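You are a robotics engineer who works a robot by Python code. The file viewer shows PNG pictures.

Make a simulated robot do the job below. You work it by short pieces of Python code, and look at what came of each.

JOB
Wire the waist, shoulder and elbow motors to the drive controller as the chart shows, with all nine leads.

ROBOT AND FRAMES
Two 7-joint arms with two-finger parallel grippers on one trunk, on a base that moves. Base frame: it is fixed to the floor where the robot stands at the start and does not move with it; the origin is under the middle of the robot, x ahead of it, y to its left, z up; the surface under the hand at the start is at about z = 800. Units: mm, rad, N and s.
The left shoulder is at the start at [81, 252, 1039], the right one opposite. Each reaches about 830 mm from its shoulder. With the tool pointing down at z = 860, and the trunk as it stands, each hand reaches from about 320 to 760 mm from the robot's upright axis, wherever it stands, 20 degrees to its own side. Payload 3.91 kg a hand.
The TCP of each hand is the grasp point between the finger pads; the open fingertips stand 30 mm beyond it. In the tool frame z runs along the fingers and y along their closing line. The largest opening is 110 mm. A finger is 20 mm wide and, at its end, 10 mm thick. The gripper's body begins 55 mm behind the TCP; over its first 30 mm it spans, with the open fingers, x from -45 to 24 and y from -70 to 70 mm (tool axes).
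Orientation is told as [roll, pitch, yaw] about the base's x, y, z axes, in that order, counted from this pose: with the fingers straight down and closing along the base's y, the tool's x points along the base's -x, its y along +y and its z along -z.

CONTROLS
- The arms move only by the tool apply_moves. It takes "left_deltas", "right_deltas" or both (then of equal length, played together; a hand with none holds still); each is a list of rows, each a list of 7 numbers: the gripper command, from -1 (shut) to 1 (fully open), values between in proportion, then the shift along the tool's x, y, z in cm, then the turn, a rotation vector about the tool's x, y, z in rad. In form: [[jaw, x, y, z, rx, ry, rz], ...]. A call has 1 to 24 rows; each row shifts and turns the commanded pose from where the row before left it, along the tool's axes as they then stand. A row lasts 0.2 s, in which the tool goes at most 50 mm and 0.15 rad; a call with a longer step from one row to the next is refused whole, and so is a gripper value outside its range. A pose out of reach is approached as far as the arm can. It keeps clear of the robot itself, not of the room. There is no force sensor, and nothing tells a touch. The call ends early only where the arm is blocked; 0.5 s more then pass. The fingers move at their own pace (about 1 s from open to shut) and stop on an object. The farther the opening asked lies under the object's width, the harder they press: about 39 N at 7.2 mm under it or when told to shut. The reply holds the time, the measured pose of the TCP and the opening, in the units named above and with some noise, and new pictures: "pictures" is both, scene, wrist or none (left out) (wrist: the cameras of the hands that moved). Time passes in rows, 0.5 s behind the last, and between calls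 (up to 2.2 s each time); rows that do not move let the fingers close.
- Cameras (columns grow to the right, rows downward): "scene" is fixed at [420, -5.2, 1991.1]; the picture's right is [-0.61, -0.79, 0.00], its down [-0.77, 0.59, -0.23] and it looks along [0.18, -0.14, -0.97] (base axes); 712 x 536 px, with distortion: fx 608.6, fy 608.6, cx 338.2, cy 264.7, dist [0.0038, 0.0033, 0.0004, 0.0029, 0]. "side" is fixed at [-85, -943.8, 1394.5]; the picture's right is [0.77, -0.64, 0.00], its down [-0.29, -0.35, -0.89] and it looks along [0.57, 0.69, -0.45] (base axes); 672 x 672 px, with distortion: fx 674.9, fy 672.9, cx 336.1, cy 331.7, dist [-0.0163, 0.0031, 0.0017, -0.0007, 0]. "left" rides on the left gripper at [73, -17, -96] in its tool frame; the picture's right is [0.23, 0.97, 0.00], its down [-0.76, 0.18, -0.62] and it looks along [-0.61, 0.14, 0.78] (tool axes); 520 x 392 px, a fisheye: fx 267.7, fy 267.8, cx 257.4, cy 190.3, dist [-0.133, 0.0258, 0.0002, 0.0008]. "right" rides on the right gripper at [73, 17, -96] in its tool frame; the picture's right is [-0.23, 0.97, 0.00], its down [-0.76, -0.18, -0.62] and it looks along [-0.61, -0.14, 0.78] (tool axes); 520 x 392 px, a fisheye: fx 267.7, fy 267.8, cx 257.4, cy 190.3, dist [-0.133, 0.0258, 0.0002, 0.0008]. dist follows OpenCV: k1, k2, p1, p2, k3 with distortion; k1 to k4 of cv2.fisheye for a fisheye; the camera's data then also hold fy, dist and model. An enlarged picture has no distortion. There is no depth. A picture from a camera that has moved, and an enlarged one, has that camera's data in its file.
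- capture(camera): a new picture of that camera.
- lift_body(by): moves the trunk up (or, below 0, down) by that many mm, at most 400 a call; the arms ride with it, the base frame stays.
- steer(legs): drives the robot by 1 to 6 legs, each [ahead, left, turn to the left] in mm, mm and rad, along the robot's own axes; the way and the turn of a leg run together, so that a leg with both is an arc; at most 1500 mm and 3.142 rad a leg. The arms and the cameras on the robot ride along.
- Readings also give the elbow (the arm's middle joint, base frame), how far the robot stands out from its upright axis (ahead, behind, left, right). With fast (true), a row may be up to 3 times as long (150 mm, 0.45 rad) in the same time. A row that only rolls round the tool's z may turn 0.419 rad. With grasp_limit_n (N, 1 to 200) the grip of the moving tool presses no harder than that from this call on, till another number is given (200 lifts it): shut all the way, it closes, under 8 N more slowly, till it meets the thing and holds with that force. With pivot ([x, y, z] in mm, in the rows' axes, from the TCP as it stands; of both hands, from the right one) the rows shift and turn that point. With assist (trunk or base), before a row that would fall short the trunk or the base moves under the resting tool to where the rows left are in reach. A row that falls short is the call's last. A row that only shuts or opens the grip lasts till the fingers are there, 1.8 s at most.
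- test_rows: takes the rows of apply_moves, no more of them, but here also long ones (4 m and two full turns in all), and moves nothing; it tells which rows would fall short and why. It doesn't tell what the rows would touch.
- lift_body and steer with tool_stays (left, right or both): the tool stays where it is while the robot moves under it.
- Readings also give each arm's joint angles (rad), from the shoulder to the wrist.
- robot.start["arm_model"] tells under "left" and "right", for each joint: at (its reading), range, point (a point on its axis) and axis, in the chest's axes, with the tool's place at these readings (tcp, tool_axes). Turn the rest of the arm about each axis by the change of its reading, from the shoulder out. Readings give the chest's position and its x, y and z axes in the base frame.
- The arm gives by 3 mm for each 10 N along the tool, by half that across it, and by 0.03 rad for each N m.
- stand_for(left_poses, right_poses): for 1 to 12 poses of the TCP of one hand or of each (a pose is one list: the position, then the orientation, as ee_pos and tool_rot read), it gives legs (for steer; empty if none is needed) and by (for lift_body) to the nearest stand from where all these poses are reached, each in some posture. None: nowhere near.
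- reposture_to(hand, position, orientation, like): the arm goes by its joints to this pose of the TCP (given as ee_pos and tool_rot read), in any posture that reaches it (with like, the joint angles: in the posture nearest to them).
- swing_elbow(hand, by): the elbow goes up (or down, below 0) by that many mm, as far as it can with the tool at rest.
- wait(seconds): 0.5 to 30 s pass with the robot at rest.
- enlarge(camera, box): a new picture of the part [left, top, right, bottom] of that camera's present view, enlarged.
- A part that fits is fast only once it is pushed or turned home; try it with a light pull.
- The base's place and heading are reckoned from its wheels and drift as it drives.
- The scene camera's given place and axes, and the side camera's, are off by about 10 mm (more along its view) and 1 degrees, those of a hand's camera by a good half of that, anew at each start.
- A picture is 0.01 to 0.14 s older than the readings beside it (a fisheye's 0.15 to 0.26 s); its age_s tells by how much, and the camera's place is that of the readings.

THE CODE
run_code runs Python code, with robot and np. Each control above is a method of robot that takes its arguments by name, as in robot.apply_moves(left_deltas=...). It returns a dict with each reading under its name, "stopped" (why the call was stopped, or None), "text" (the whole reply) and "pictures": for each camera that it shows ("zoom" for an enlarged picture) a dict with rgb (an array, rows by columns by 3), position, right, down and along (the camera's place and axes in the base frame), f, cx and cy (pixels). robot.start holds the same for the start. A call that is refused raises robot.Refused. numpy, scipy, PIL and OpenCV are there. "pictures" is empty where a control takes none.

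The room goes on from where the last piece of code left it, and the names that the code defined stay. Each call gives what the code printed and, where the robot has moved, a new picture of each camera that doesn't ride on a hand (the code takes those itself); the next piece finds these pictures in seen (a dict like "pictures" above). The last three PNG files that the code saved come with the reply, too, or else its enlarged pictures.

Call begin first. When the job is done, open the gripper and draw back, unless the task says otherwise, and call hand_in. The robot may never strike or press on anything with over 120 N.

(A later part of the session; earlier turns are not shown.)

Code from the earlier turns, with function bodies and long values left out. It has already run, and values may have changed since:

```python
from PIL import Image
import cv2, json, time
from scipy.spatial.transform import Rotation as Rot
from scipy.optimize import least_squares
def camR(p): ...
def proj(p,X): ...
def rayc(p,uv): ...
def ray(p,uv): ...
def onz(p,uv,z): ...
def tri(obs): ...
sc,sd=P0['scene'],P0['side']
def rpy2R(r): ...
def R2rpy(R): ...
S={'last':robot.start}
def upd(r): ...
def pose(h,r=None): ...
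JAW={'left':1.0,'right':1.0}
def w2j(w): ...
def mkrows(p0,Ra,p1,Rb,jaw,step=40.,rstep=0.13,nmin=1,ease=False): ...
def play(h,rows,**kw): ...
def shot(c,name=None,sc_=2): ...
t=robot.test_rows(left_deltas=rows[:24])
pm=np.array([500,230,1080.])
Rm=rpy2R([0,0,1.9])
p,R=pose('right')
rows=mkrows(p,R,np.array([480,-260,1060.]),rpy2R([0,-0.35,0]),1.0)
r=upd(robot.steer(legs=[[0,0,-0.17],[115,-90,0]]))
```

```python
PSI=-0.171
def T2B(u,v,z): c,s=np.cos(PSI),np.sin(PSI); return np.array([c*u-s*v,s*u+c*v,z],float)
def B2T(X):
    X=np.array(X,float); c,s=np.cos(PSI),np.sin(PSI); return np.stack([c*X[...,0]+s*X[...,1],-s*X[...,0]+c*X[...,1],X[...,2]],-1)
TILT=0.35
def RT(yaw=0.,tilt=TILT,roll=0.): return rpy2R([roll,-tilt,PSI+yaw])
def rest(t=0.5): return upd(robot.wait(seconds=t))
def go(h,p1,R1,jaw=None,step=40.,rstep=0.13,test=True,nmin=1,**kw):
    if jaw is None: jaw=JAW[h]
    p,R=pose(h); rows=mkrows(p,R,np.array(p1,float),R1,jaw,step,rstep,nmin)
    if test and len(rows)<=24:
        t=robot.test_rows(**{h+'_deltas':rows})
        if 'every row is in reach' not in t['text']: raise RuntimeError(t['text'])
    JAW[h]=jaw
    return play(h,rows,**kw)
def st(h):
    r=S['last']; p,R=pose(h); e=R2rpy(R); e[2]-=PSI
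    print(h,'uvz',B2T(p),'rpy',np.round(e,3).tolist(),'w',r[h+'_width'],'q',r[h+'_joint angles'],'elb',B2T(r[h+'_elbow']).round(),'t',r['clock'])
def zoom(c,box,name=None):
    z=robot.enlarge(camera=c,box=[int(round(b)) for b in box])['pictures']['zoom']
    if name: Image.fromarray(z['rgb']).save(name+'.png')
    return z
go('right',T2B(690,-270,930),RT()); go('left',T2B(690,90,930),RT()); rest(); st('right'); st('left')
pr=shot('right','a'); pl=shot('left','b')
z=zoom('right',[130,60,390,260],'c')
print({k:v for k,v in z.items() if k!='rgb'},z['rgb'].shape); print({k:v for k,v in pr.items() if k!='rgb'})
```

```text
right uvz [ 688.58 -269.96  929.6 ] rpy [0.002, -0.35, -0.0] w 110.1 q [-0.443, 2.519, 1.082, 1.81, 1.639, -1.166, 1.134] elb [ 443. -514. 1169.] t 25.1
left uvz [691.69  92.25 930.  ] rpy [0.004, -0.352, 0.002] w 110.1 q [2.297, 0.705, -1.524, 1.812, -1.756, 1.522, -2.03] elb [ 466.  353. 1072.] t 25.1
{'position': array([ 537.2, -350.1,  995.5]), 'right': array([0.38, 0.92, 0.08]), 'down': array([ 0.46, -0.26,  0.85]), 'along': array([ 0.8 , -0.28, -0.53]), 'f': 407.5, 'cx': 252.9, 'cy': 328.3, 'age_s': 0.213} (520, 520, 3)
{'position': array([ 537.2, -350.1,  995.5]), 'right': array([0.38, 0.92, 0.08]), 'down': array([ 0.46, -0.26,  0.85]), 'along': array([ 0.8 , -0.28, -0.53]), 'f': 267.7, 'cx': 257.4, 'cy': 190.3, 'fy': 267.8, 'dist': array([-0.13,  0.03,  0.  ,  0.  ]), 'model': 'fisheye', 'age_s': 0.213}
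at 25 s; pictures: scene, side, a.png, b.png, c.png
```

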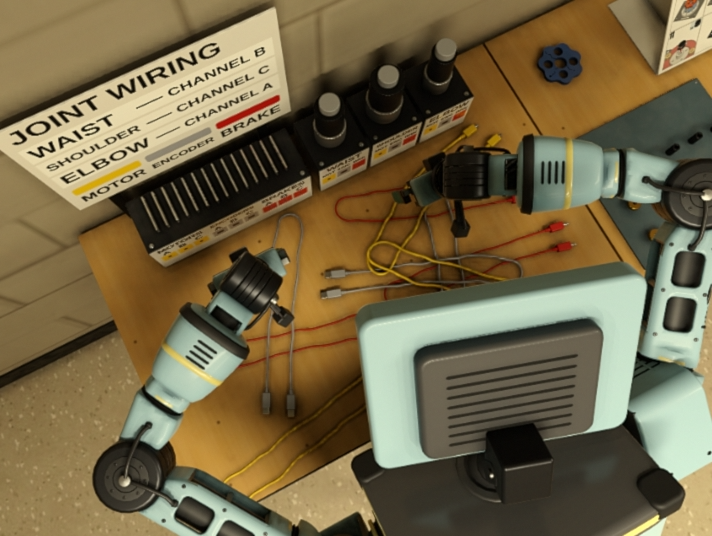

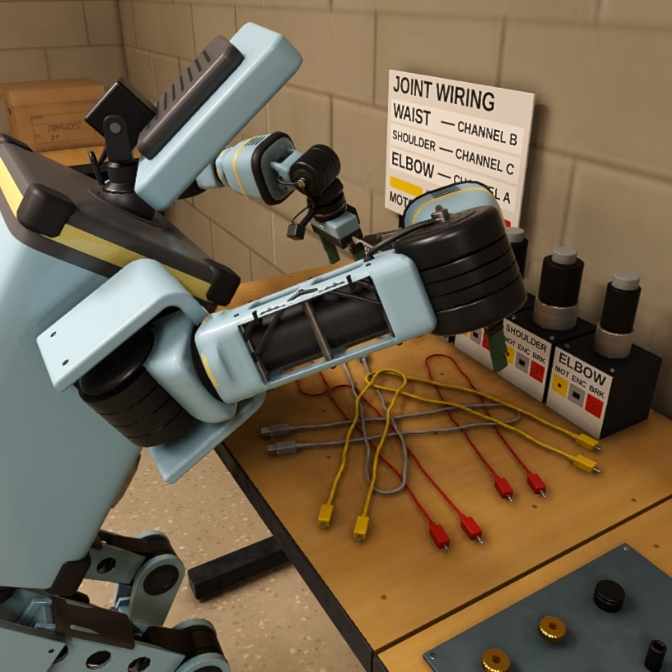

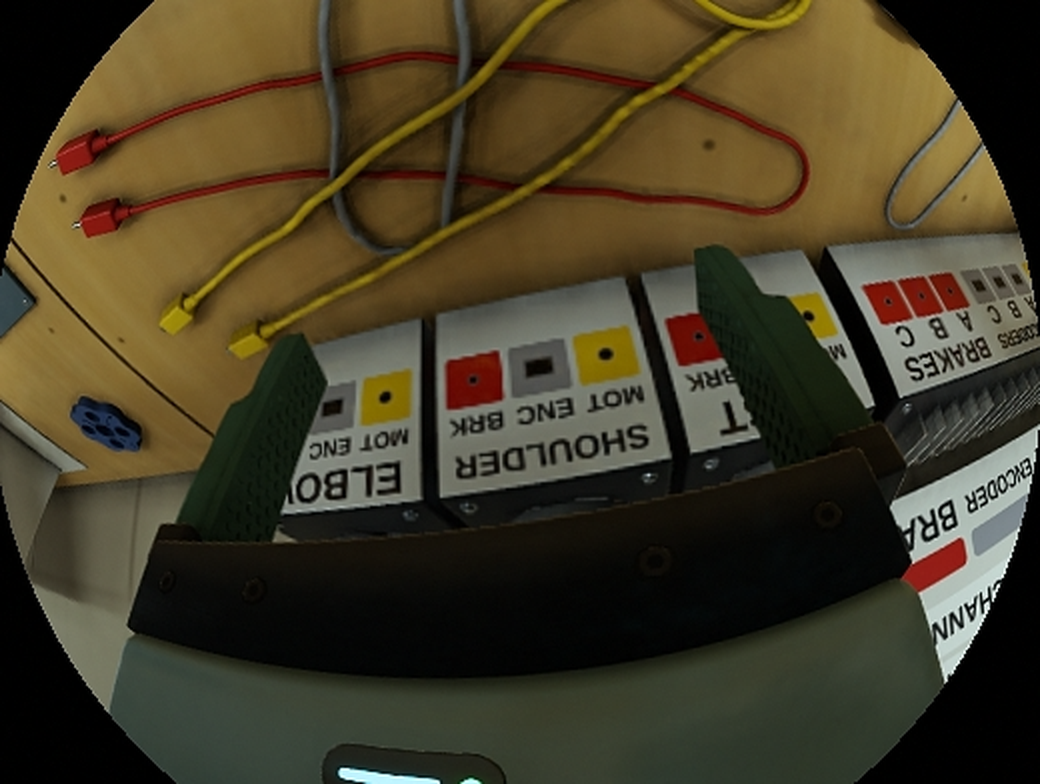

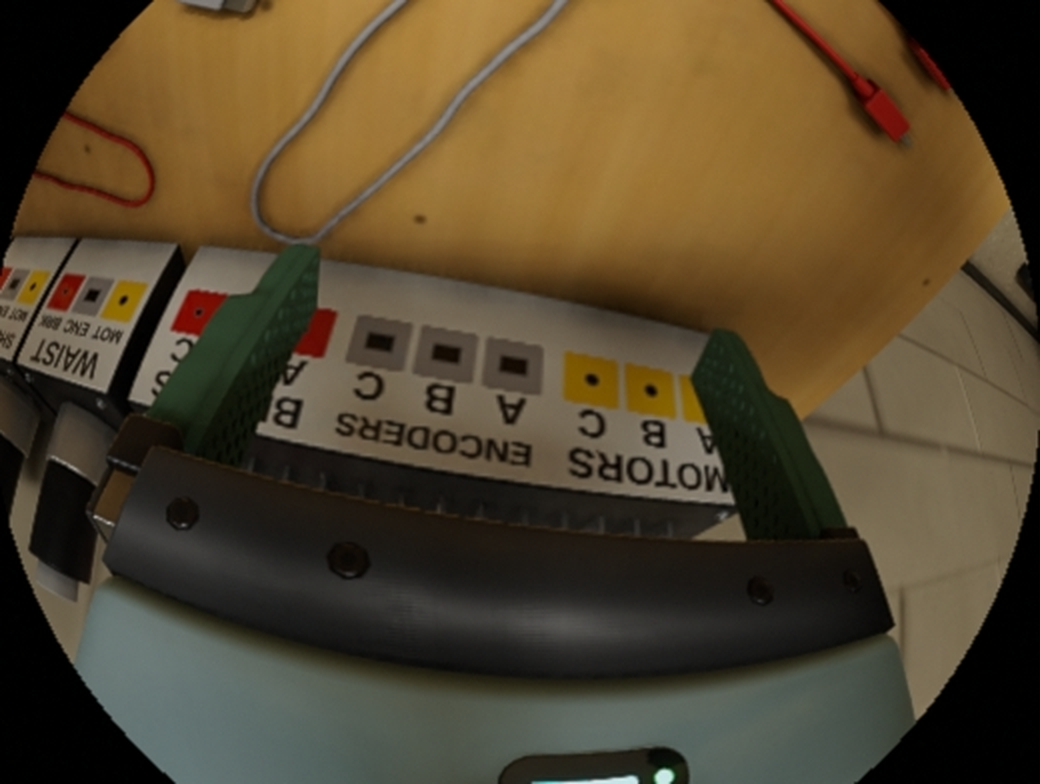

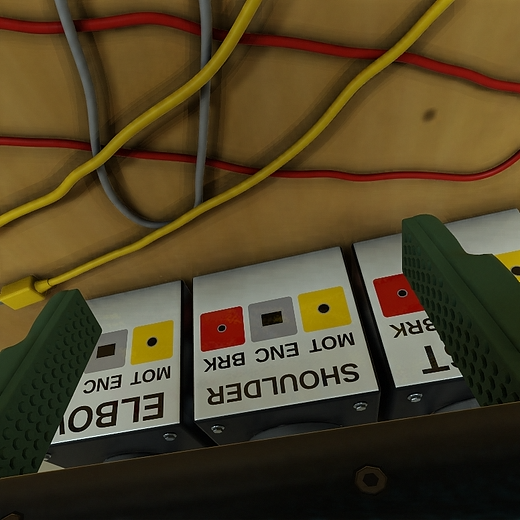

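```python
CAL={'left':np.zeros(6),'right':np.zeros(6),'scene':np.zeros(6),'side':np.zeros(6)}
def fix(p,c,d=None):
    d=CAL[c] if d is None else d
    Rc=camR(p); U,_,Vt=np.linalg.svd(Rc); Rc=U@Vt
    q=dict(p); q['position']=np.array(p['position'])+Rc.T@d[:3]
    Rn=Rot.from_rotvec(d[3:]).as_matrix().T@Rc
    q['right'],q['down'],q['along']=Rn
    return q
def rectify(p,C,e1,e2,hw,hh,res):
    # e1: picture right, e2: picture down; res mm per px
    nx,ny=int(round(2*hw/res)),int(round(2*hh/res))
    a=(np.arange(nx)-(nx-1)/2)*res; b=(np.arange(ny)-(ny-1)/2)*res
    X=np.array(C)+a[None,:,None]*np.array(e1)+b[:,None,None]*np.array(e2)
    uv=proj(p,X.reshape(-1,3)).reshape(ny,nx,2).astype(np.float32)
    return cv2.remap(p['rgb'],uv[...,0],uv[...,1],cv2.INTER_LINEAR)
def zoom_at(c,X,half_mm,full=None,minpx=44):
    full=full or shot(c); q=fix(full,c); uv=proj(q,X)[0]
    dist=np.linalg.norm(X-q['position']); hp=max(minpx,half_mm*q['f']/dist)
    H,W=full['rgb'].shape[:2]
    if not(0<uv[0]<W and 0<uv[1]<H): return None
    cx=np.clip(uv[0],hp,W-hp); cy=np.clip(uv[1],min(hp,H/2),max(H-hp,H/2))
    return zoom(c,[max(0,cx-hp),max(0,cy-hp),min(W,cx+hp),min(H,cy+hp)])
EU=T2B(1,0,0);EV=T2B(0,1,0);EZ=np.array([0,0,1.])
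def save(name,*ims,axis=1):
    if axis==1:
        H=max(i.shape[0] for i in ims); ims=[np.pad(i,((0,H-i.shape[0]),(0,4),(0,0))) for i in ims]
    else:
        W=max(i.shape[1] for i in ims); ims=[np.pad(i,((0,4),(0,W-i.shape[1]),(0,0))) for i in ims]
    Image.fromarray(np.concatenate(ims,axis)).save(name+'.png')
C=T2B(812,-270,856)
z=zoom_at('right',C,60,pr); print(z['f'])
save('a',rectify(z,C,-EV,-EZ,65,60,0.15))
C=T2B(812,90,856)
z2=zoom_at('left',C,60,pl)
save('b',rectify(z2,C,-EV,-EZ,65,60,0.15))
z3=zoom_at('right',T2B(812,-270,856),20,pr); print(z3['f']); save('c',z3['rgb'][::-1,::-1])
```

```text
1071.6
1517.4
at 25 s; pictures: a.png, b.png, c.png
```

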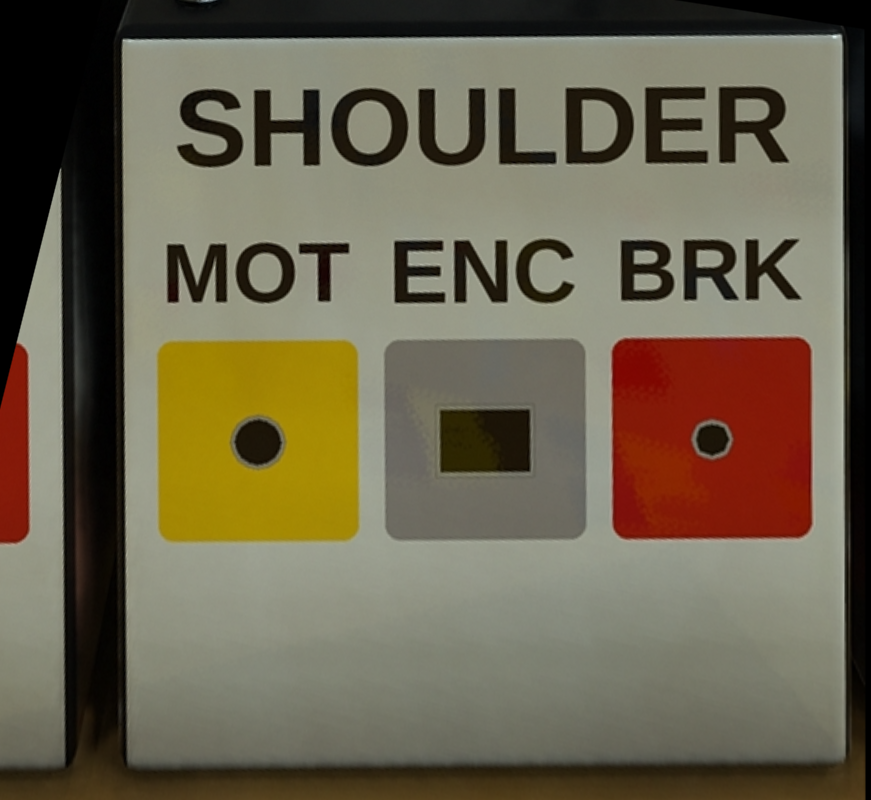

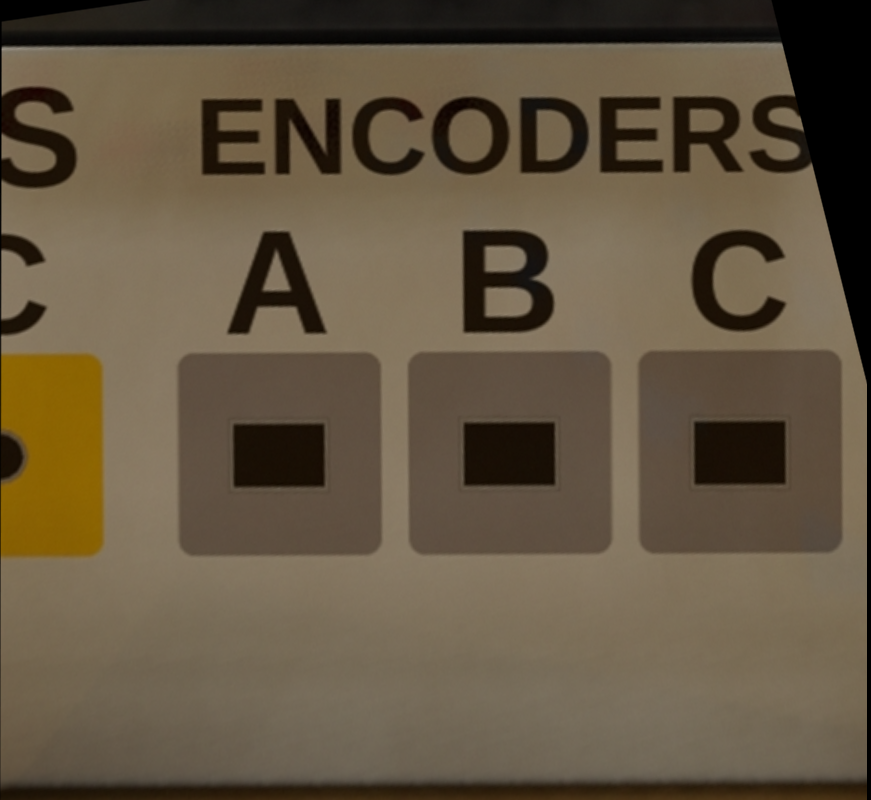

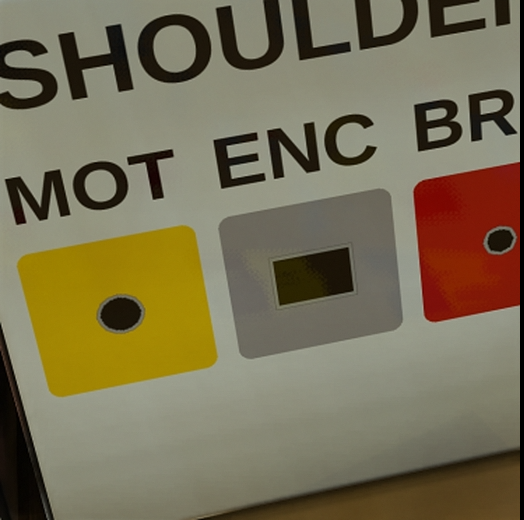

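```python
from scipy import ndimage as ndi
SV={'mA':221.5,'mB':187.5,'mC':153.5,'eA':112.5,'eB':78.5,'eC':44.5,'bA':3.5,'bB':-30.5,'bC':-64.5,
    'mW':-126,'eW':-160,'bW':-194,'mS':-243.7,'eS':-277.7,'bS':-311.7,'mE':-362,'eE':-396,'bE':-430}
SOCK={k:T2B(812,v,849) for k,v in SV.items()}
GROUPS=[['mA','mB','mC'],['eA','eB','eC'],['bA','bB','bC'],['mW','eW','bW'],['mS','eS','bS'],['mE','eE','bE']]
AREA={'m':np.pi*3.5**2,'e':13.6*9.6,'b':np.pi*2.35**2}
def find_hole(zq,k,C=None,search=9.,dbg=None):
    C=SOCK[k] if C is None else C; res=0.1; hw=search+11
    im=rectify(zq,C,-EV,-EZ,hw,hw,res).astype(np.float32); n=im.shape[0]
    g=im.max(2); valid=ndi.binary_erosion(g>0.5,iterations=2) if (g<0.5).mean()>0.02 else np.ones_like(g,bool)
    g=cv2.GaussianBlur(g,(0,0),1.5)
    med=np.median(g[n//2-100:n//2+100,n//2-100:n//2+100])
    lab,m=ndi.label(g<0.55*med); best=None
    for i,sl in enumerate(ndi.find_objects(lab)):
        M=lab==i+1; a=M.sum()*res*res
        if not(0.7<a/AREA[k[0]]<1.3): continue
        h=(sl[0].stop-sl[0].start)*res; w=(sl[1].stop-sl[1].start)*res
        ew,eh={'m':(7,7),'e':(13.6,9.6),'b':(4.7,4.7)}[k[0]]
        if abs(w/ew-1)>0.2 or abs(h/eh-1)>0.2: continue
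        if a/(w*h)<(0.85 if k[0]=='e' else 0.68): continue
        D=ndi.binary_dilation(M,iterations=6)
        ring=ndi.binary_dilation(D,iterations=20)&~D
        if not valid[ring].all(): continue
        col=np.median(im[ring],0); rr,gg,bb=col/col.max()
        typ='b' if gg<0.45 else ('m' if bb<0.35 else 'e')
        if typ!=k[0]: continue
        if np.percentile(g[ring],2)<0.6*np.median(g[ring]): continue
        lo=np.percentile(g[M],85); hi=np.percentile(g[ring],10)
        W=np.clip((hi-g)/(hi-lo),0,1); W=np.clip((W-0.3)/0.4,0,1)*D
        cy,cx=ndi.center_of_mass(W); off=(np.array([cx,cy])-(n-1)/2)*res
        if np.abs(off).max()>search: continue
        if best is None or np.linalg.norm(off)<np.linalg.norm(best[0]): best=(off,w,h)
    if best is None: return None
    X=C-EV*best[0][0]-EZ*best[0][1]
    return dict(X=X,uv=proj(zq,X)[0],w=best[1],h=best[2])
OBS=[]
def observe(c,groups=None,maxd=420,tag=None,store=True):
    full=shot(c); q=fix(full,c); out={}
    for G in (groups or GROUPS):
        C=SOCK[G[len(G)//2]]; d=C-q['position']; dist=np.linalg.norm(d)
        if c in('left','right'):
            if dist>maxd or d@EU/dist<0.45 or d@q['along']/dist<0.68: continue
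            if proj(q,C)[0][1]>265: continue
        z=zoom_at(c,C,52,full)
        if z is None: continue
        zq=fix(z,c)
        for k in G:
            f=find_hole(zq,k)
            if f:
                out[k]=f['X']
                if store: OBS.append(dict(c=c,k=k,cam={kk:z[kk] for kk in('position','right','down','along')},d=rayc(z,f['uv'])[0],tag=tag,t=S['last']['clock'],w=f['w'],h=f['h']))
    return out
t0=time.time()
for c in('right','left'):
    o=observe(c,tag=0)
    for k,X in o.items(): print(c,k,B2T(X))
print(time.time()-t0)
```

```text
right bW [ 812.   -194.1   849.39]
right mS [ 812.   -243.62  849.72]
right eS [ 812.   -277.77  849.94]
right bS [ 812.   -311.81  850.13]
right mE [ 812.   -361.33  850.46]
right eE [ 812.   -395.38  850.66]
left mB [812.   189.66 847.33]
left mC [812.   155.13 847.51]
left eA [812.   113.12 847.66]
left eB [812.    78.57 847.87]
left eC [812.    44.03 848.04]
left bC [812.   -67.08 848.64]
14.201092958450317
at 25 s; pictures: 058_zoom.png, 059_zoom.png, 060_zoom.png
```

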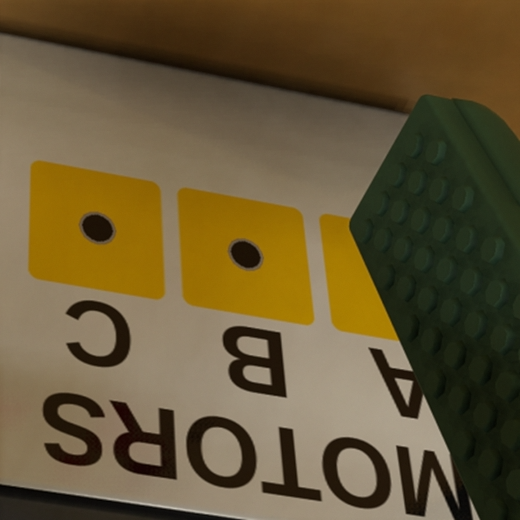

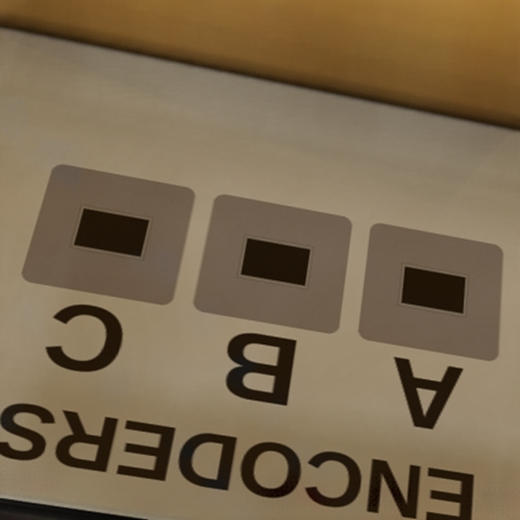

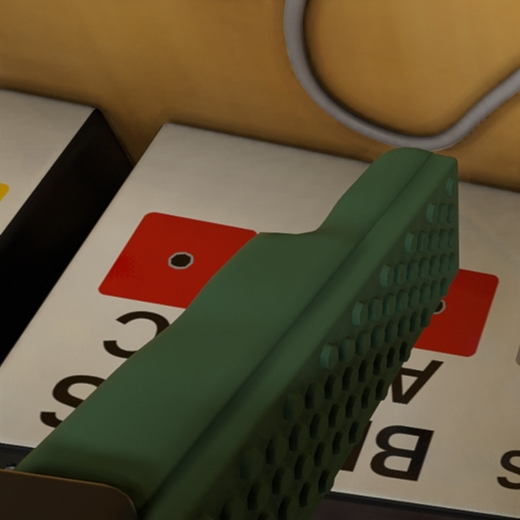

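```python
def blank(): 
    pass
go('right',T2B(660,-400,960),RT()); 
PL=[(740,190,900,0,.35,0),(715,170,905,0.5,.35,0),(715,60,905,-0.5,.35,0),(720,10,925,0,.7,0),(700,-30,930,0,.1,0),(710,50,930,0,.35,.35),(710,110,930,0,.35,-.35),(740,70,890,0,.35,0),(740,-40,890,0,.35,0),(735,-140,895,0,.35,0),(640,20,960,0,.35,0)]
for i,(u,v,z,yw,tl,rl) in enumerate(PL):
    try: go('left',T2B(u,v,z),RT(yw,tl,rl))
    except RuntimeError as e: print(i,e); continue
    rest(0.8); st('left'); o=observe('left',tag=('L',i)); print(i,list(o))
```

```text
left uvz [738.36 188.7  899.  ] rpy [-0.003, -0.35, 0.001] w 110.1 q [2.215, 0.836, -1.527, 1.635, -1.778, 1.408, -2.328] elb [ 439.  388. 1052.] t 28.1
0 ['mA', 'mB', 'mC', 'eC']
left uvz [716.38 171.4  905.2 ] rpy [-0.003, -0.349, 0.502] w 110.1 q [2.238, 0.766, -1.536, 1.702, -1.85, 1.599, -1.719] elb [ 454.  369. 1057.] t 30.2
1 ['mA', 'mB', 'mC', 'eB', 'eC']
left uvz [713.24  59.13 904.5 ] rpy [0.002, -0.35, -0.503] w 110.1 q [2.224, 0.654, -1.515, 1.691, -1.693, 1.36, -2.59] elb [ 474.  342. 1055.] t 33.2
2 ['mA', 'mB', 'mC', 'eB', 'eC', 'bA', 'bB', 'bC']
left uvz [719.97  10.77 926.1 ] rpy [-0.006, -0.7, 0.005] w 110.1 q [2.241, 0.527, -1.559, 1.855, -2.171, 1.438, -1.773] elb [ 497.  304. 1062.] t 35.5
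3 ['mB', 'mC', 'eA', 'eB', 'eC', 'bA', 'bB', 'bC', 'mW', 'eW', 'bW']
left uvz [702.08 -31.39 929.8 ] rpy [0.003, -0.1, -0.0] w 110.1 q [2.251, 0.288, -1.45, 1.384, -1.604, 1.688, -2.046] elb [ 522.  226. 1068.] t 37.7
4 ['eB', 'eC', 'bA', 'bB', 'bC']
left uvz [710.42  49.61 929.6 ] rpy [0.348, -0.347, 0.001] w 110.1 q [2.335, 0.391, -1.623, 1.587, -1.857, 1.784, -1.936] elb [ 508.  259. 1090.] t 39.7
5 ['mA', 'mB', 'mC', 'eA', 'eB', 'eC', 'bC']
left uvz [708.88 110.84 928.9 ] rpy [-0.345, -0.351, -0.005] w 110.1 q [2.133, 0.852, -1.358, 1.744, -1.592, 1.279, -2.314] elb [ 436.  391. 1036.] t 42.1
6 ['mC', 'eA', 'eB', 'eC', 'bA', 'bC']
left uvz [740.02  69.75 890.8 ] rpy [-0.003, -0.349, -0.002] w 110.1 q [2.189, 0.572, -1.52, 1.592, -1.841, 1.452, -2.114] elb [ 489.  316. 1048.] t 43.9
7 ['mC', 'eA', 'eB', 'eC', 'bA', 'bC']
left uvz [740.56 -38.54 890.3 ] rpy [-0.002, -0.348, 0.007] w 110.1 q [2.19, 0.291, -1.524, 1.431, -1.864, 1.485, -1.99] elb [ 521.  227. 1050.] t 45.7
8 ['bA', 'bB', 'bC', 'bW']
left uvz [ 731.69 -141.15  895.4 ] rpy [0.006, -0.351, -0.003] w 110.1 q [2.208, 0.005, -1.529, 1.197, -1.869, 1.503, -1.946] elb [ 529.  131. 1054.] t 47.5
9 ['bC', 'mW', 'eW', 'bW', 'bS']
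left uvz [642.97  21.22 957.8 ] rpy [-0.006, -0.351, 0.0] w 110.1 q [2.318, 0.56, -1.445, 1.904, -1.721, 1.639, -1.813] elb [ 486.  315. 1081.] t 49.7
10 ['mC', 'eA', 'eB', 'eC', 'bA', 'bB', 'bC', 'bW']
at 50 s; pictures: scene, side, 142_zoom.png, 143_zoom.png, 144_zoom.png
```

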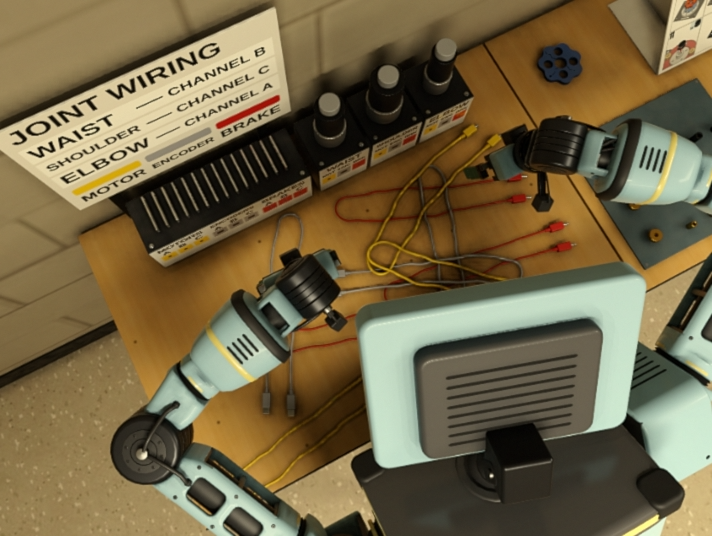

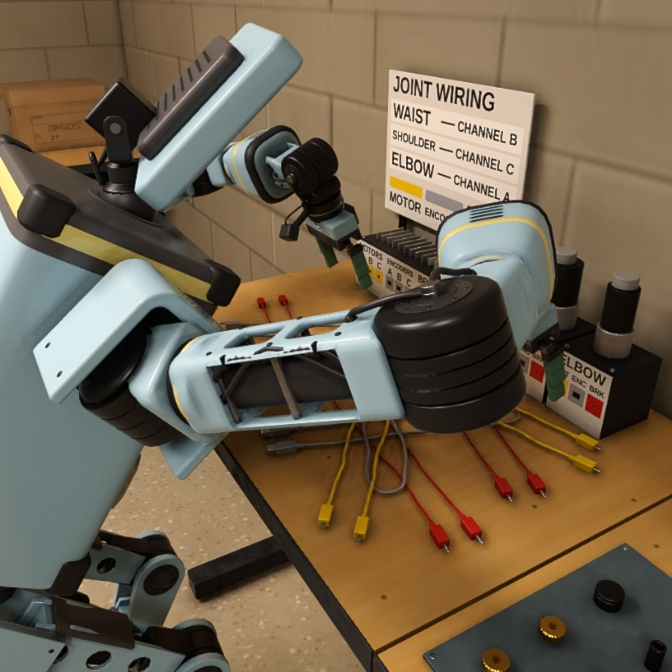

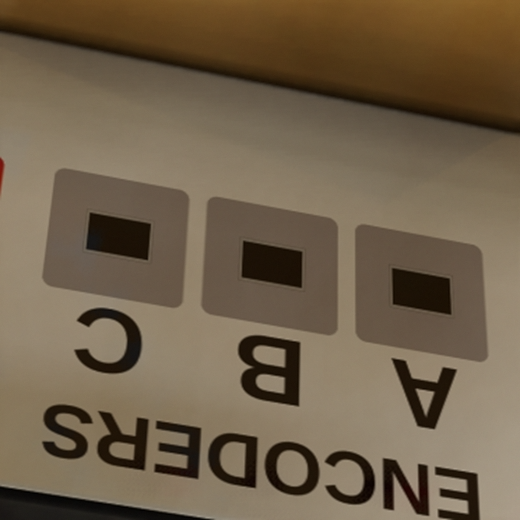

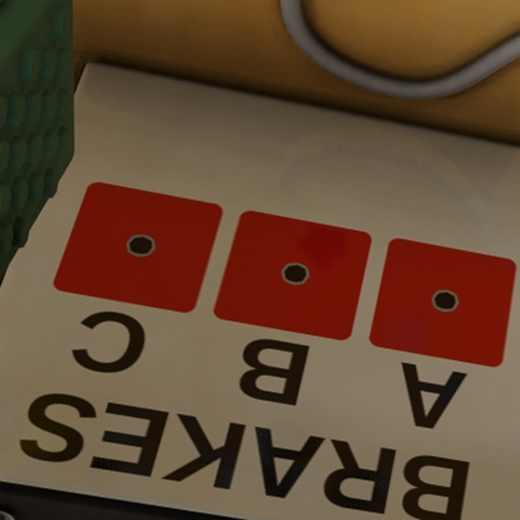

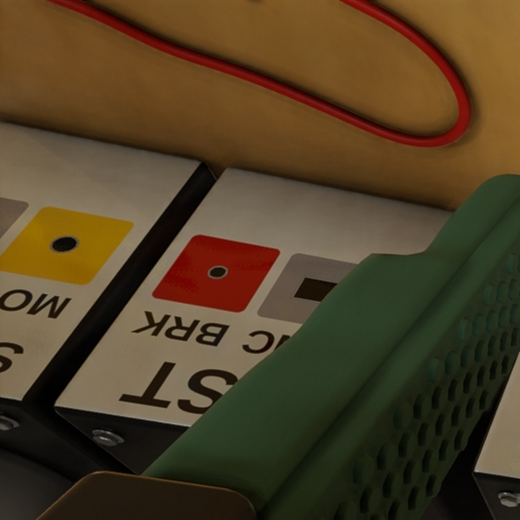

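```python
go('left',T2B(600,250,980),RT())
PR=[(735,-400,895,0,.35,0),(715,-370,905,-0.5,.35,0),(715,-270,905,0.5,.35,0),(720,-220,925,0,.7,0),(700,-200,930,0,.1,0),(705,-260,930,0,.35,-.35),(705,-300,930,0,.35,.35),(740,-280,890,0,.35,0),(740,-160,890,0,.35,0),(735,-35,895,0,.35,0),(640,-200,960,0,.35,0)]
for i,(u,v,z,yw,tl,rl) in enumerate(PR):
    try: go('right',T2B(u,v,z),RT(yw,tl,rl))
    except RuntimeError as e: print(i,e); continue
    rest(0.8); st('right'); o=observe('right',tag=('R',i)); print(i,list(o))
KEYS=list(SV)
def ba_res(x,obs):
    cal={'left':x[:6],'right':x[6:12]}; P=x[12:].reshape(-1,3); out=[]
    for o in obs:
        q=fix(o['cam'],o['c'],cal[o['c']]); d=o['d']@camR(q); e=P[KEYS.index(o['k'])]-q['position']
        out.append(e-d*(e@d))
    return np.array(out)
x0=np.concatenate([np.zeros(12),np.array([SOCK[k] for k in KEYS]).ravel()])
sol=least_squares(lambda x:ba_res(x,OBS).ravel(),x0,x_scale=np.r_[[1,1,1,.005,.005,.005]*2,np.ones(54)],loss='soft_l1',f_scale=0.3)
rr=ba_res(sol.x,OBS); print('rms',np.sqrt((rr**2).sum(1).mean()))
print(np.round(sol.x[:12].reshape(2,6),4).tolist())
for k,X in zip(KEYS,sol.x[12:].reshape(-1,3)): print(k,B2T(X))
for tag in dict.fromkeys((o['c'],o['tag']) for o in OBS):
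    m=np.array([(o['c'],o['tag'])==tag for o in OBS]); print(tag,B2T(rr[m].mean(0)),rr[m].std(0))
```

```text
right uvz [ 737.28 -399.16  896.  ] rpy [-0.008, -0.352, 0.002] w 110.1 q [-0.511, 2.327, 0.997, 1.632, 1.627, -1.086, 0.777] elb [ 418. -567. 1132.] t 53.2
0 ['mS', 'eS', 'mE', 'eE', 'bE']
right uvz [ 714.79 -371.18  905.5 ] rpy [-0.002, -0.349, -0.499] w 110.1 q [-0.464, 2.436, 0.967, 1.705, 1.576, -1.227, 1.438] elb [ 433. -540. 1157.] t 55.2
1 ['mS', 'eS', 'bS', 'mE', 'eE', 'bE']
right uvz [ 712.99 -269.1   905.1 ] rpy [0.002, -0.357, 0.497] w 110.1 q [-0.574, 2.475, 1.127, 1.702, 1.703, -1.037, 0.496] elb [ 453. -527. 1140.] t 58.0
2 ['mW', 'eW', 'bW', 'mS', 'eS', 'bS', 'mE', 'eE', 'bE']
right uvz [ 721.58 -221.85  924.9 ] rpy [0.003, -0.693, -0.004] w 110.1 q [-0.73, 2.557, 1.344, 1.88, 1.059, -1.258, 1.419] elb [ 477. -503. 1109.] t 60.4
3 ['bA', 'bB', 'bC', 'mW', 'eW', 'bW', 'mS', 'eS', 'bS', 'mE', 'eE', 'bE']
4 right hand would fall short: row 2, 3, 4, 5 (row 2: joint 2 at its end (1 is at the shoulder); short by 7.0 mm and 0.105 rad; another posture of the arm reaches the last pose; with assist the robot looks for a place from which the rows are in reach)
5 right hand would fall short: row 2, 3, 4 (row 2: joint 2 at its end (1 is at the shoulder); short by 9.0 mm and 0.122 rad; another posture of the arm reaches the last pose; with assist the robot looks for a place from which the rows are in reach)
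right uvz [ 705.11 -298.67  930.6 ] rpy [0.346, -0.348, 0.001] w 110.1 q [-0.771, 2.264, 1.449, 1.758, 1.682, -1.103, 0.817] elb [ 424. -577. 1089.] t 62.5
6 ['bA', 'bB', 'bC', 'mW', 'bW', 'mS', 'eS', 'bS', 'mE']
right uvz [ 740.82 -279.21  888.7 ] rpy [0.003, -0.355, 0.001] w 110.1 q [-0.728, 2.524, 1.299, 1.614, 1.471, -1.243, 1.023] elb [ 473. -513. 1101.] t 64.3
7 ['mW', 'mS', 'eS', 'bS', 'mE']
8 right hand would fall short: row 1, 2, 3 (row 1: joint 2 at its end (1 is at the shoulder); short by 16.0 mm and 0.0 rad; another posture of the arm reaches the last pose; with assist the robot looks for a place from which the rows are in reach)
9 right hand would fall short: row 1, 2, 3, 4, 5, 6, 7 (row 1: joint 2 at its end (1 is at the shoulder); short by 12.0 mm and 0.0 rad; another posture of the arm reaches the last pose; with assist the robot looks for a place from which the rows are in reach)
10 right hand would fall short: row 4 (row 4: joint 2 at its end (1 is at the shoulder); short by 26.0 mm and 0.0 rad; another posture of the arm reaches the last pose; with assist the robot looks for a place from which the rows are in reach)
rms 0.7028122470020326
[[-1.3797, -0.4594, 3.5496, 0.0107, 0.0037, -0.0021], [5.0809, -0.1791, 0.9004, 0.0116, 0.0043, -0.0]]
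mA [805.71 219.23 846.67]
mB [804.6  185.29 847.95]
mC [803.7  151.91 848.63]
eA [802.76 111.35 849.44]
eB [803.1   78.51 849.69]
eC [803.7   45.61 849.68]
bA [802.71   5.77 850.46]
bB [803.31 -27.11 850.52]
bC [803.48 -60.48 850.62]
mW [ 803.85 -124.01  851.12]
eW [ 804.57 -157.14  851.34]
bW [ 804.82 -189.77  851.28]
mS [ 803.8  -237.83  852.18]
eS [ 804.07 -270.71  852.23]
bS [ 804.64 -303.63  852.34]
mE [ 804.77 -351.52  852.22]
eE [ 805.25 -384.54  852.43]
bE [ 805.34 -417.54  852.56]
('right', 0) [-0.24 -0.35 -0.25] [0.06 0.02 0.19]
('left', 0) [-0.29  0.5  -0.42] [0.1  0.11 0.16]
('left', ('L', 0)) [-0.71 -0.21 -0.96] [0.16 0.09 0.1 ]
('left', ('L', 1)) [ 0.06 -0.52  0.03] [0.28 0.11 0.11]
('left', ('L', 2)) [0.01 0.19 0.13] [0.15 0.24 0.16]
('left', ('L', 3)) [0.17 0.13 0.15] [0.22 0.27 0.22]
('left', ('L', 4)) [-0.32 -0.29 -0.43] [0.19 0.2  0.11]
('left', ('L', 5)) [0.28 0.75 0.95] [0.15 0.35 0.38]
('left', ('L', 6)) [0.54 0.32 0.51] [0.17 0.17 0.08]
('left', ('L', 7)) [ 0.07 -0.32  0.05] [0.07 0.12 0.08]
('left', ('L', 8)) [ 0.24 -0.26  0.42] [0.05 0.16 0.12]
('left', ('L', 9)) [-0.28  0.28 -0.25] [0.12 0.41 0.16]
('left', ('L', 10)) [-0.13 -0.42 -0.17] [0.19 0.11 0.11]
('right', ('R', 0)) [0.5  0.04 0.76] [0.04 0.06 0.06]
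('right', ('R', 1)) [-0.25 -0.06 -0.29] [0.08 0.12 0.14]
('right', ('R', 2)) [-0.13  0.4  -0.08] [0.14 0.19 0.1 ]
('right', ('R', 3)) [-0.27  0.18 -0.33] [0.26 0.29 0.14]
('right', ('R', 6)) [ 0.29 -0.16  0.2 ] [0.1  0.16 0.19]
('right', ('R', 7)) [0.56 0.   0.9 ] [0.08 0.07 0.09]
at 64 s; pictures: scene, side, 190_zoom.png, 191_zoom.png, 192_zoom.png
```

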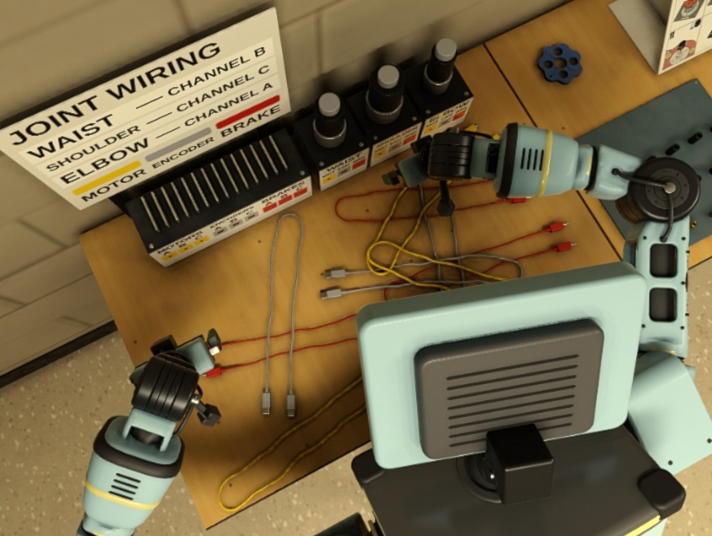

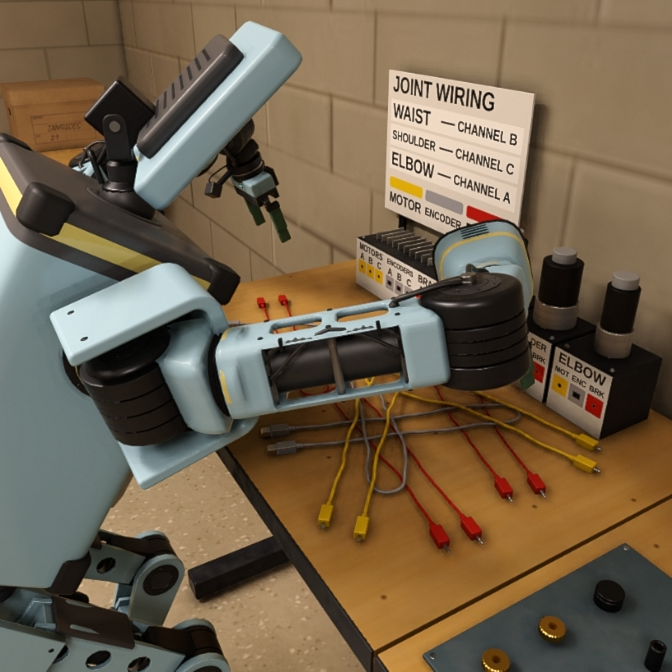

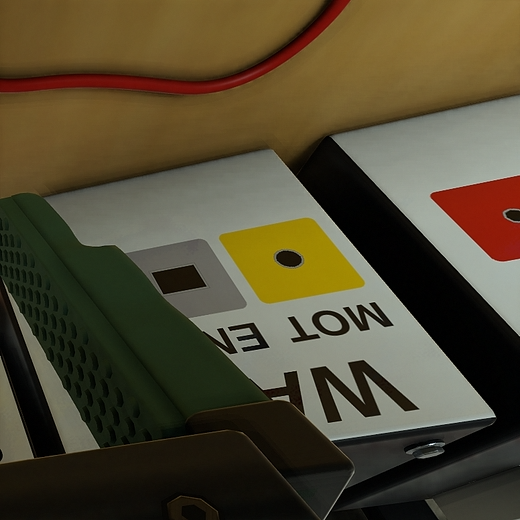

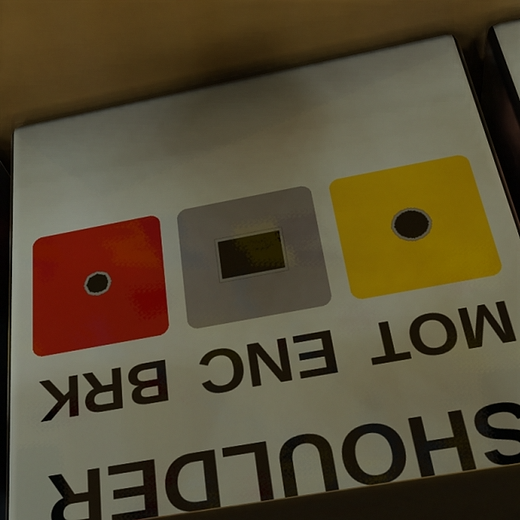

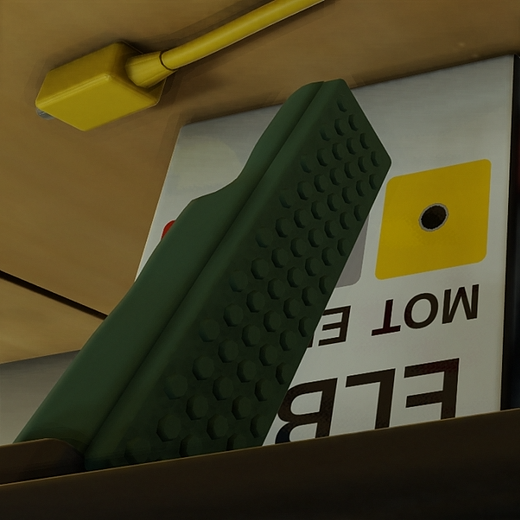

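```python
CAL['left']=sol.x[:6].copy(); CAL['right']=sol.x[6:12].copy()
for k,X in zip(KEYS,sol.x[12:].reshape(-1,3)): SOCK[k]=X.copy()
AM=robot.start['arm_model']
def chest(r=None):
    r=r or S['last']; return np.array(r['chest position'],float), np.array(r['chest axes'],float).T
def fk_c(h,q,full=False):
    m=AM[h]; R=np.eye(3); t=np.zeros(3); pts=[];axs=[]
    for i in range(7):
        a=np.array(m['axis'][i]); a=a/np.linalg.norm(a); p=np.array(m['point'][i])
        pts.append(R@p+t); axs.append(R@a)
        Ri=Rot.from_rotvec(a*(q[i]-m['at'][i])).as_matrix()
        t=t+R@(p-Ri@p); R=R@Ri
    P=R@np.array(m['tcp'])+t; RR=R@np.array(m['tool_axes']).T
    return (P,RR,np.array(pts),np.array(axs)) if full else (P,RR)
def fk(h,q,ch=None):
    c,Rc=ch or chest(); P,RR=fk_c(h,q); return c+Rc@P, Rc@RR
for h in('left','right'):
    q=S['last'][h+'_joint angles']; P,RR=fk(h,q); p,R=pose(h); print(h,P-p,Rot.from_matrix(R.T@RR).as_rotvec()*1000)
    c,Rc=chest(); print(B2T(c+fk_c(h,q,True)[2]@Rc.T))
def ik(h,P,R,q0,ch=None,qn=None):
    lo,hi=np.array(AM[h]['range']).T; qn=np.array(q0 if qn is None else qn)
    def f(q):
        p,RR=fk(h,q,ch); return np.r_[(p-P),Rot.from_matrix(R.T@RR).as_rotvec()*200,(q-qn)*0.5]
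    s=least_squares(f,np.clip(q0,lo+.06,hi-.06),bounds=(lo+.05,hi-.05))
    return s.x,np.linalg.norm(s.fun[:6])
# mirror check
qL=np.array([2.215, 0.836, -1.527, 1.635, -1.778, 1.408, -2.328]); PLc,RLc=fk_c('left',qL); M=np.diag([1,-1,1.])
import itertools
for sg in itertools.product([1,-1],repeat=3):
  for s6 in (1,-1):
    q=qL*np.array([1,1,sg[0],1,sg[1],s6,sg[2]]); P,RR=fk_c('right',q)
    e=np.linalg.norm(P-M@PLc)
    if e<20: print(q,e,Rot.from_matrix((M@RLc@M).T@RR).as_rotvec())
print(S['last']['text'])
```

```text
left [ 0.91 -0.27  0.37] [ 0.52 -1.57  0.34]
[[ 193.95   91.29 1036.29]
 [ 194.03  161.29 1036.29]
 [ 228.13  255.03 1040.67]
 [ 333.91  463.73 1061.76]
 [ 413.32  408.94 1097.2 ]
 [ 535.85  251.31 1158.6 ]
 [ 554.79  251.43 1106.94]]
right [-0.18 -0.29  0.29] [0.71 0.55 1.06]
[[ 193.53 -272.7  1036.29]
 [ 193.45 -342.7  1036.29]
 [ 272.16 -400.62 1056.67]
 [ 474.11 -512.23 1100.76]
 [ 554.95 -448.98 1094.11]
 [ 674.75 -279.97 1067.26]
 [ 693.9  -279.9  1015.67]]
[ 2.21  0.84 -1.53  1.64 -1.78  1.41 -2.33] 0.16126324688718552 [-0. -0.  0.]
[ 2.21  0.84 -1.53  1.64 -1.78  1.41  2.33] 0.08840706109234213 [-0.   -0.   -1.63]
clock: 64.3
left_ee_pos: [634.4, 145.9, 979.8]
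left_tool_rot: [0.004, -0.35, -0.176]
left_width: 110.1
left_joint angles: [2.288, 1.22, -1.319, 2.089, -1.618, 1.646, -2.288]
left_elbow: [408.9, 402.9, 1063.3]
right_ee_pos: [682.5, -401.2, 888.7]
right_tool_rot: [0.003, -0.355, -0.17]
right_width: 110.1
right_joint angles: [-0.728, 2.524, 1.299, 1.614, 1.471, -1.243, 1.023]
right_elbow: [379.1, -585.6, 1101.4]
trunk travel left (down, up): [-300.0, 214.0]
robot x, y, heading: [94.7, -109.3, -0.173]
stands out: [650.0, 316.0, 626.0, 496.0]
chest position: [159.1, -119.5, 1047.4]
chest axes: [[0.8191, -0.1424, -0.5557], [0.1713, 0.9852, 0.0], [0.5475, -0.0952, 0.8314]]
at 64 s; pictures: none, as the robot has not moved
```

```python
plugs_px={'Y1a':((468,132),(475,127.5)),'Y1b':((491,142),(498,136)),'Y3a':((374,369),(382,362)),'Y3b':((389,389),(397,382)),
'G1a':((337,273),(323,274.5)),'G1b':((334,293),(320,295)),'G2a':((453,347),(455,360)),'G2b':((475,342),(477,354)),'G3a':((266,400),(266,414)),'G3b':((291,402),(291,416)),
'R1a':((515.5,177),(527,176)),'R1b':((517,199),(529,197)),'R2a':((555,228),(566,224)),'R2b':((561,246),(573,243)),'R3a':((208,349),(196,352)),'R3b':((213,372),(201,375))}
PL0={}
for k,(a,b) in plugs_px.items():
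    A,B=B2T(onz(sc,[a,b],812)); PL0[k]=(A[0]-6,A[1],np.arctan2(B[1]-A[1],B[0]-A[0]))
for k,(a,b) in {'Y2a':((325,516),(323,529)),'Y2b':((361,528),(360,541))}.items():
    A,B=B2T(onz(sd,[a,b],812)); PL0[k]=(A[0]-6,A[1],np.arctan2(B[1]-A[1],B[0]-A[0]))
c0,Rc0=chest()
for dv in(-200,-260):
    ch=(c0+EV*dv,Rc0); print('dv',dv)
    for k,(u,v,yw) in list(PL0.items())+[(k,(790,B2T(SOCK[k])[1],0)) for k in('mA','bC','bE')]:
        if yw>2.2: yw-=2*np.pi
        z=828 if k in PL0 else 872
        q,e=ik('left',T2B(u,v,z),RT(yw),np.array([2.2,0.8,-1.5,1.7,1.34,-1.45,np.clip(1.04+yw,-2.9,2.9)]),ch)
        print(k,round(u),round(v),round(yw,2),q,round(e,1))
def plen(px): X=onz(sc,px,803); return np.linalg.norm(np.diff(X,axis=0),axis=1).sum()
print('G3',plen([(266,392),(269,330),(272,265),(278,220),(290,213),(300,222),(296,280),(293,340),(291,394)]))
print('Y3',plen([(367,376),(320,410),(275,442),(250,465),(225,482),(219,500),(230,512),(262,490),(300,455),(345,425),(382,395)]))
print('R3',plen([(217,347),(270,335),(330,323),(385,308),(399,315),(397,328),(360,338),(300,350),(250,362),(222,369)]))
print('R1',plen([(506,178),(450,185),(400,190),(345,197),(336,208),(343,219),(400,220),(450,210),(508,200)]))
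```

```text
dv -200
Y1a 779 -434 -1.46 [ 2.1  -0.35 -1.57  0.34  1.78 -1.21 -0.8 ] 19.1
Y1b 737 -465 -1.33 [ 2.1  -0.35 -1.57  0.52  1.69 -1.2  -0.49] 5.5
Y3a 439 -27 -1.35 [ 2.11  1.46 -1.65  2.46  1.66 -1.18 -0.39] 18.6
Y3b 393 -34 -1.35 [ 2.09  1.49 -1.66  2.46  1.76 -1.2  -0.48] 51.4
G1a 639 -52 1.2 [ 2.17  0.71 -1.68  1.87  1.3  -1.72  2.35] 0.0
G1b 606 -28 1.23 [ 2.17  0.82 -1.68  2.01  1.31 -1.74  2.42] 0.0
G2a 406 -182 -3.52 [ 2.14  0.52 -1.66  2.29  1.84 -1.57 -1.76] 0.0
G2b 394 -224 -3.51 [ 2.13  0.37 -1.65  2.23  1.85 -1.55 -1.66] 0.0
G3a 483 182 -3.6 [ 2.35  1.43 -1.87  2.02  1.57 -1.82 -2.95] 14.4
G3b 458 141 -3.61 [ 2.11  1.45 -1.62  2.15  1.6  -1.83 -2.89] 0.0
R1a 647 -470 -1.96 [ 2.01 -0.25 -1.39  0.87  1.59 -1.41 -0.88] 0.0
R1b 605 -448 -1.88 [ 2.   -0.08 -1.44  1.25  1.56 -1.36 -0.58] 0.0
R2a 517 -483 -1.7 [ 1.98 -0.13 -1.48  1.52  1.41 -1.32 -0.07] 0.0
R2b 480 -473 -1.8 [ 1.97 -0.1  -1.49  1.65  1.42 -1.33 -0.07] 0.0
R3a 622 239 1.33 [ 2.15  1.29 -1.65  1.71  1.21 -1.55  1.77] 0.0
R3b 577 248 1.33 [ 2.13  1.43 -1.63  1.86  1.2  -1.56  1.78] 0.0
Y2a 380 -379 -2.18 [ 1.96  0.1  -1.52  2.12  1.48 -1.36 -0.17] 0.0
Y2b 408 -419 -2.18 [ 1.97  0.   -1.51  1.93  1.5  -1.36 -0.27] 0.0
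mA 790 219 0 [ 2.12  0.93 -1.44  1.    1.47 -1.29  0.07] 0.0
bC 790 -60 0 [ 2.16  0.62 -1.53  1.38  1.32 -1.36  0.78] 0.0
bE 790 -418 0 [ 2.18 -0.35 -1.57  0.54  1.31 -1.32  0.92] 14.7
dv -260
Y1a 779 -434 -1.46 [ 2.06 -0.25 -1.34  0.41  1.55 -1.35 -0.85] 0.0
Y1b 737 -465 -1.33 [ 2.03 -0.13 -1.41  0.83  1.49 -1.29 -0.4 ] 0.0
Y3a 439 -27 -1.35 [ 2.1   1.67 -1.64  2.46  1.67 -1.19 -0.59] 0.8
Y3b 393 -34 -1.35 [ 2.12  1.74 -1.68  2.46  1.78 -1.22 -0.72] 31.4
G1a 639 -52 1.2 [ 2.17  0.87 -1.68  1.9   1.27 -1.69  2.23] 0.0
G1b 606 -28 1.23 [ 2.17  0.98 -1.68  2.02  1.27 -1.71  2.27] 0.0
G2a 406 -182 -3.52 [ 2.15  0.74 -1.67  2.38  1.82 -1.61 -1.87] 0.0
G2b 394 -224 -3.51 [ 2.14  0.58 -1.67  2.35  1.83 -1.57 -1.75] 0.0
G3a 483 182 -3.6 [ 2.92  1.43 -2.5   1.97  1.52 -1.75 -2.95] 45.1
G3b 458 141 -3.61 [ 2.92  1.49 -2.47  2.09  1.55 -1.79 -2.95] 23.4
R1a 647 -470 -1.96 [ 2.   -0.04 -1.41  1.14  1.61 -1.41 -0.82] 0.0
R1b 605 -448 -1.88 [ 1.99  0.1  -1.44  1.45  1.58 -1.36 -0.56] 0.0
R2a 517 -483 -1.7 [ 1.98  0.05 -1.48  1.73  1.42 -1.32 -0.04] 0.0
R2b 480 -473 -1.8 [ 1.97  0.07 -1.49  1.85  1.42 -1.34 -0.05] 0.0
R3a 622 239 1.33 [ 2.14  1.33 -1.64  1.57  1.22 -1.49  1.6 ] 0.0
R3b 577 248 1.33 [ 2.12  1.47 -1.62  1.71  1.2  -1.49  1.6 ] 0.0
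Y2a 380 -379 -2.18 [ 1.97  0.28 -1.52  2.29  1.49 -1.34 -0.2 ] 0.0
Y2b 408 -419 -2.18 [ 1.97  0.18 -1.51  2.11  1.52 -1.35 -0.27] 0.0
mA 790 219 0 [ 2.12  0.89 -1.4   0.73  1.51 -1.3  -0.17] 0.0
bC 790 -60 0 [ 2.15  0.73 -1.52  1.38  1.34 -1.34  0.67] 0.0
bE 790 -418 0 [ 2.18 -0.19 -1.55  0.73  1.29 -1.38  0.94] 0.0
G3 744.2204431492512
Y3 743.0690237845662
R3 742.266519721966
R1 735.6511364925307
at 64 s; pictures: none, as the robot has not moved
```

```python
go('right',T2B(680,-330,1000),RT()); go('right',T2B(540,-640,1040),RT()); st('right')
P=T2B(540,-640,1040); q,e=ik('right',P,RT(),np.array([2.2,1.5,-1.5,1.8,1.5,-1.3,0.6])); print(q,e)
qa=np.array(S['last']['right_joint angles'])
print([B2T(fk('right',qa+(q-qa)*t)[0]).round().tolist() for t in np.linspace(0,1,7)])
go('left',T2B(580,200,1050),RT()); st('left')
qa=np.array(S['last']['left_joint angles']); qb=qa.copy(); qb[4]+=np.pi; qb[5]*=-1; qb[6]+=np.pi
print([B2T(fk('left',qa+(qb-qa)*t)[0]).round().tolist() for t in np.linspace(0,1,7)])
qR=q
```

```text
right uvz [ 540.96 -640.39 1042.  ] rpy [0.003, -0.347, 0.004] w 110.1 q [-0.223, 1.569, 1.381, 1.782, 1.62, -1.787, 0.211] elb [ 218. -677. 1057.] t 67.7
[ 2.42  1.58 -1.27  1.79  1.62 -1.78  0.22] 0.0010069390738601223
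[[542.0, -640.0, 1041.0], [542.0, -640.0, 1042.0], [542.0, -639.0, 1042.0], [542.0, -639.0, 1042.0], [541.0, -640.0, 1042.0], [540.0, -640.0, 1041.0], [540.0, -640.0, 1040.0]]
left uvz [ 580.21  198.33 1050.2 ] rpy [0.004, -0.353, 0.002] w 110.1 q [2.44, 1.061, -1.267, 2.082, -1.482, 1.805, -2.11] elb [ 371.  439. 1099.] t 68.7
[[582.0, 199.0, 1051.0], [541.0, 66.0, 1095.0], [528.0, 9.0, 1215.0], [591.0, 40.0, 1302.0], [677.0, 105.0, 1270.0], [683.0, 157.0, 1148.0], [582.0, 199.0, 1051.0]]
at 69 s; pictures: scene, side
```

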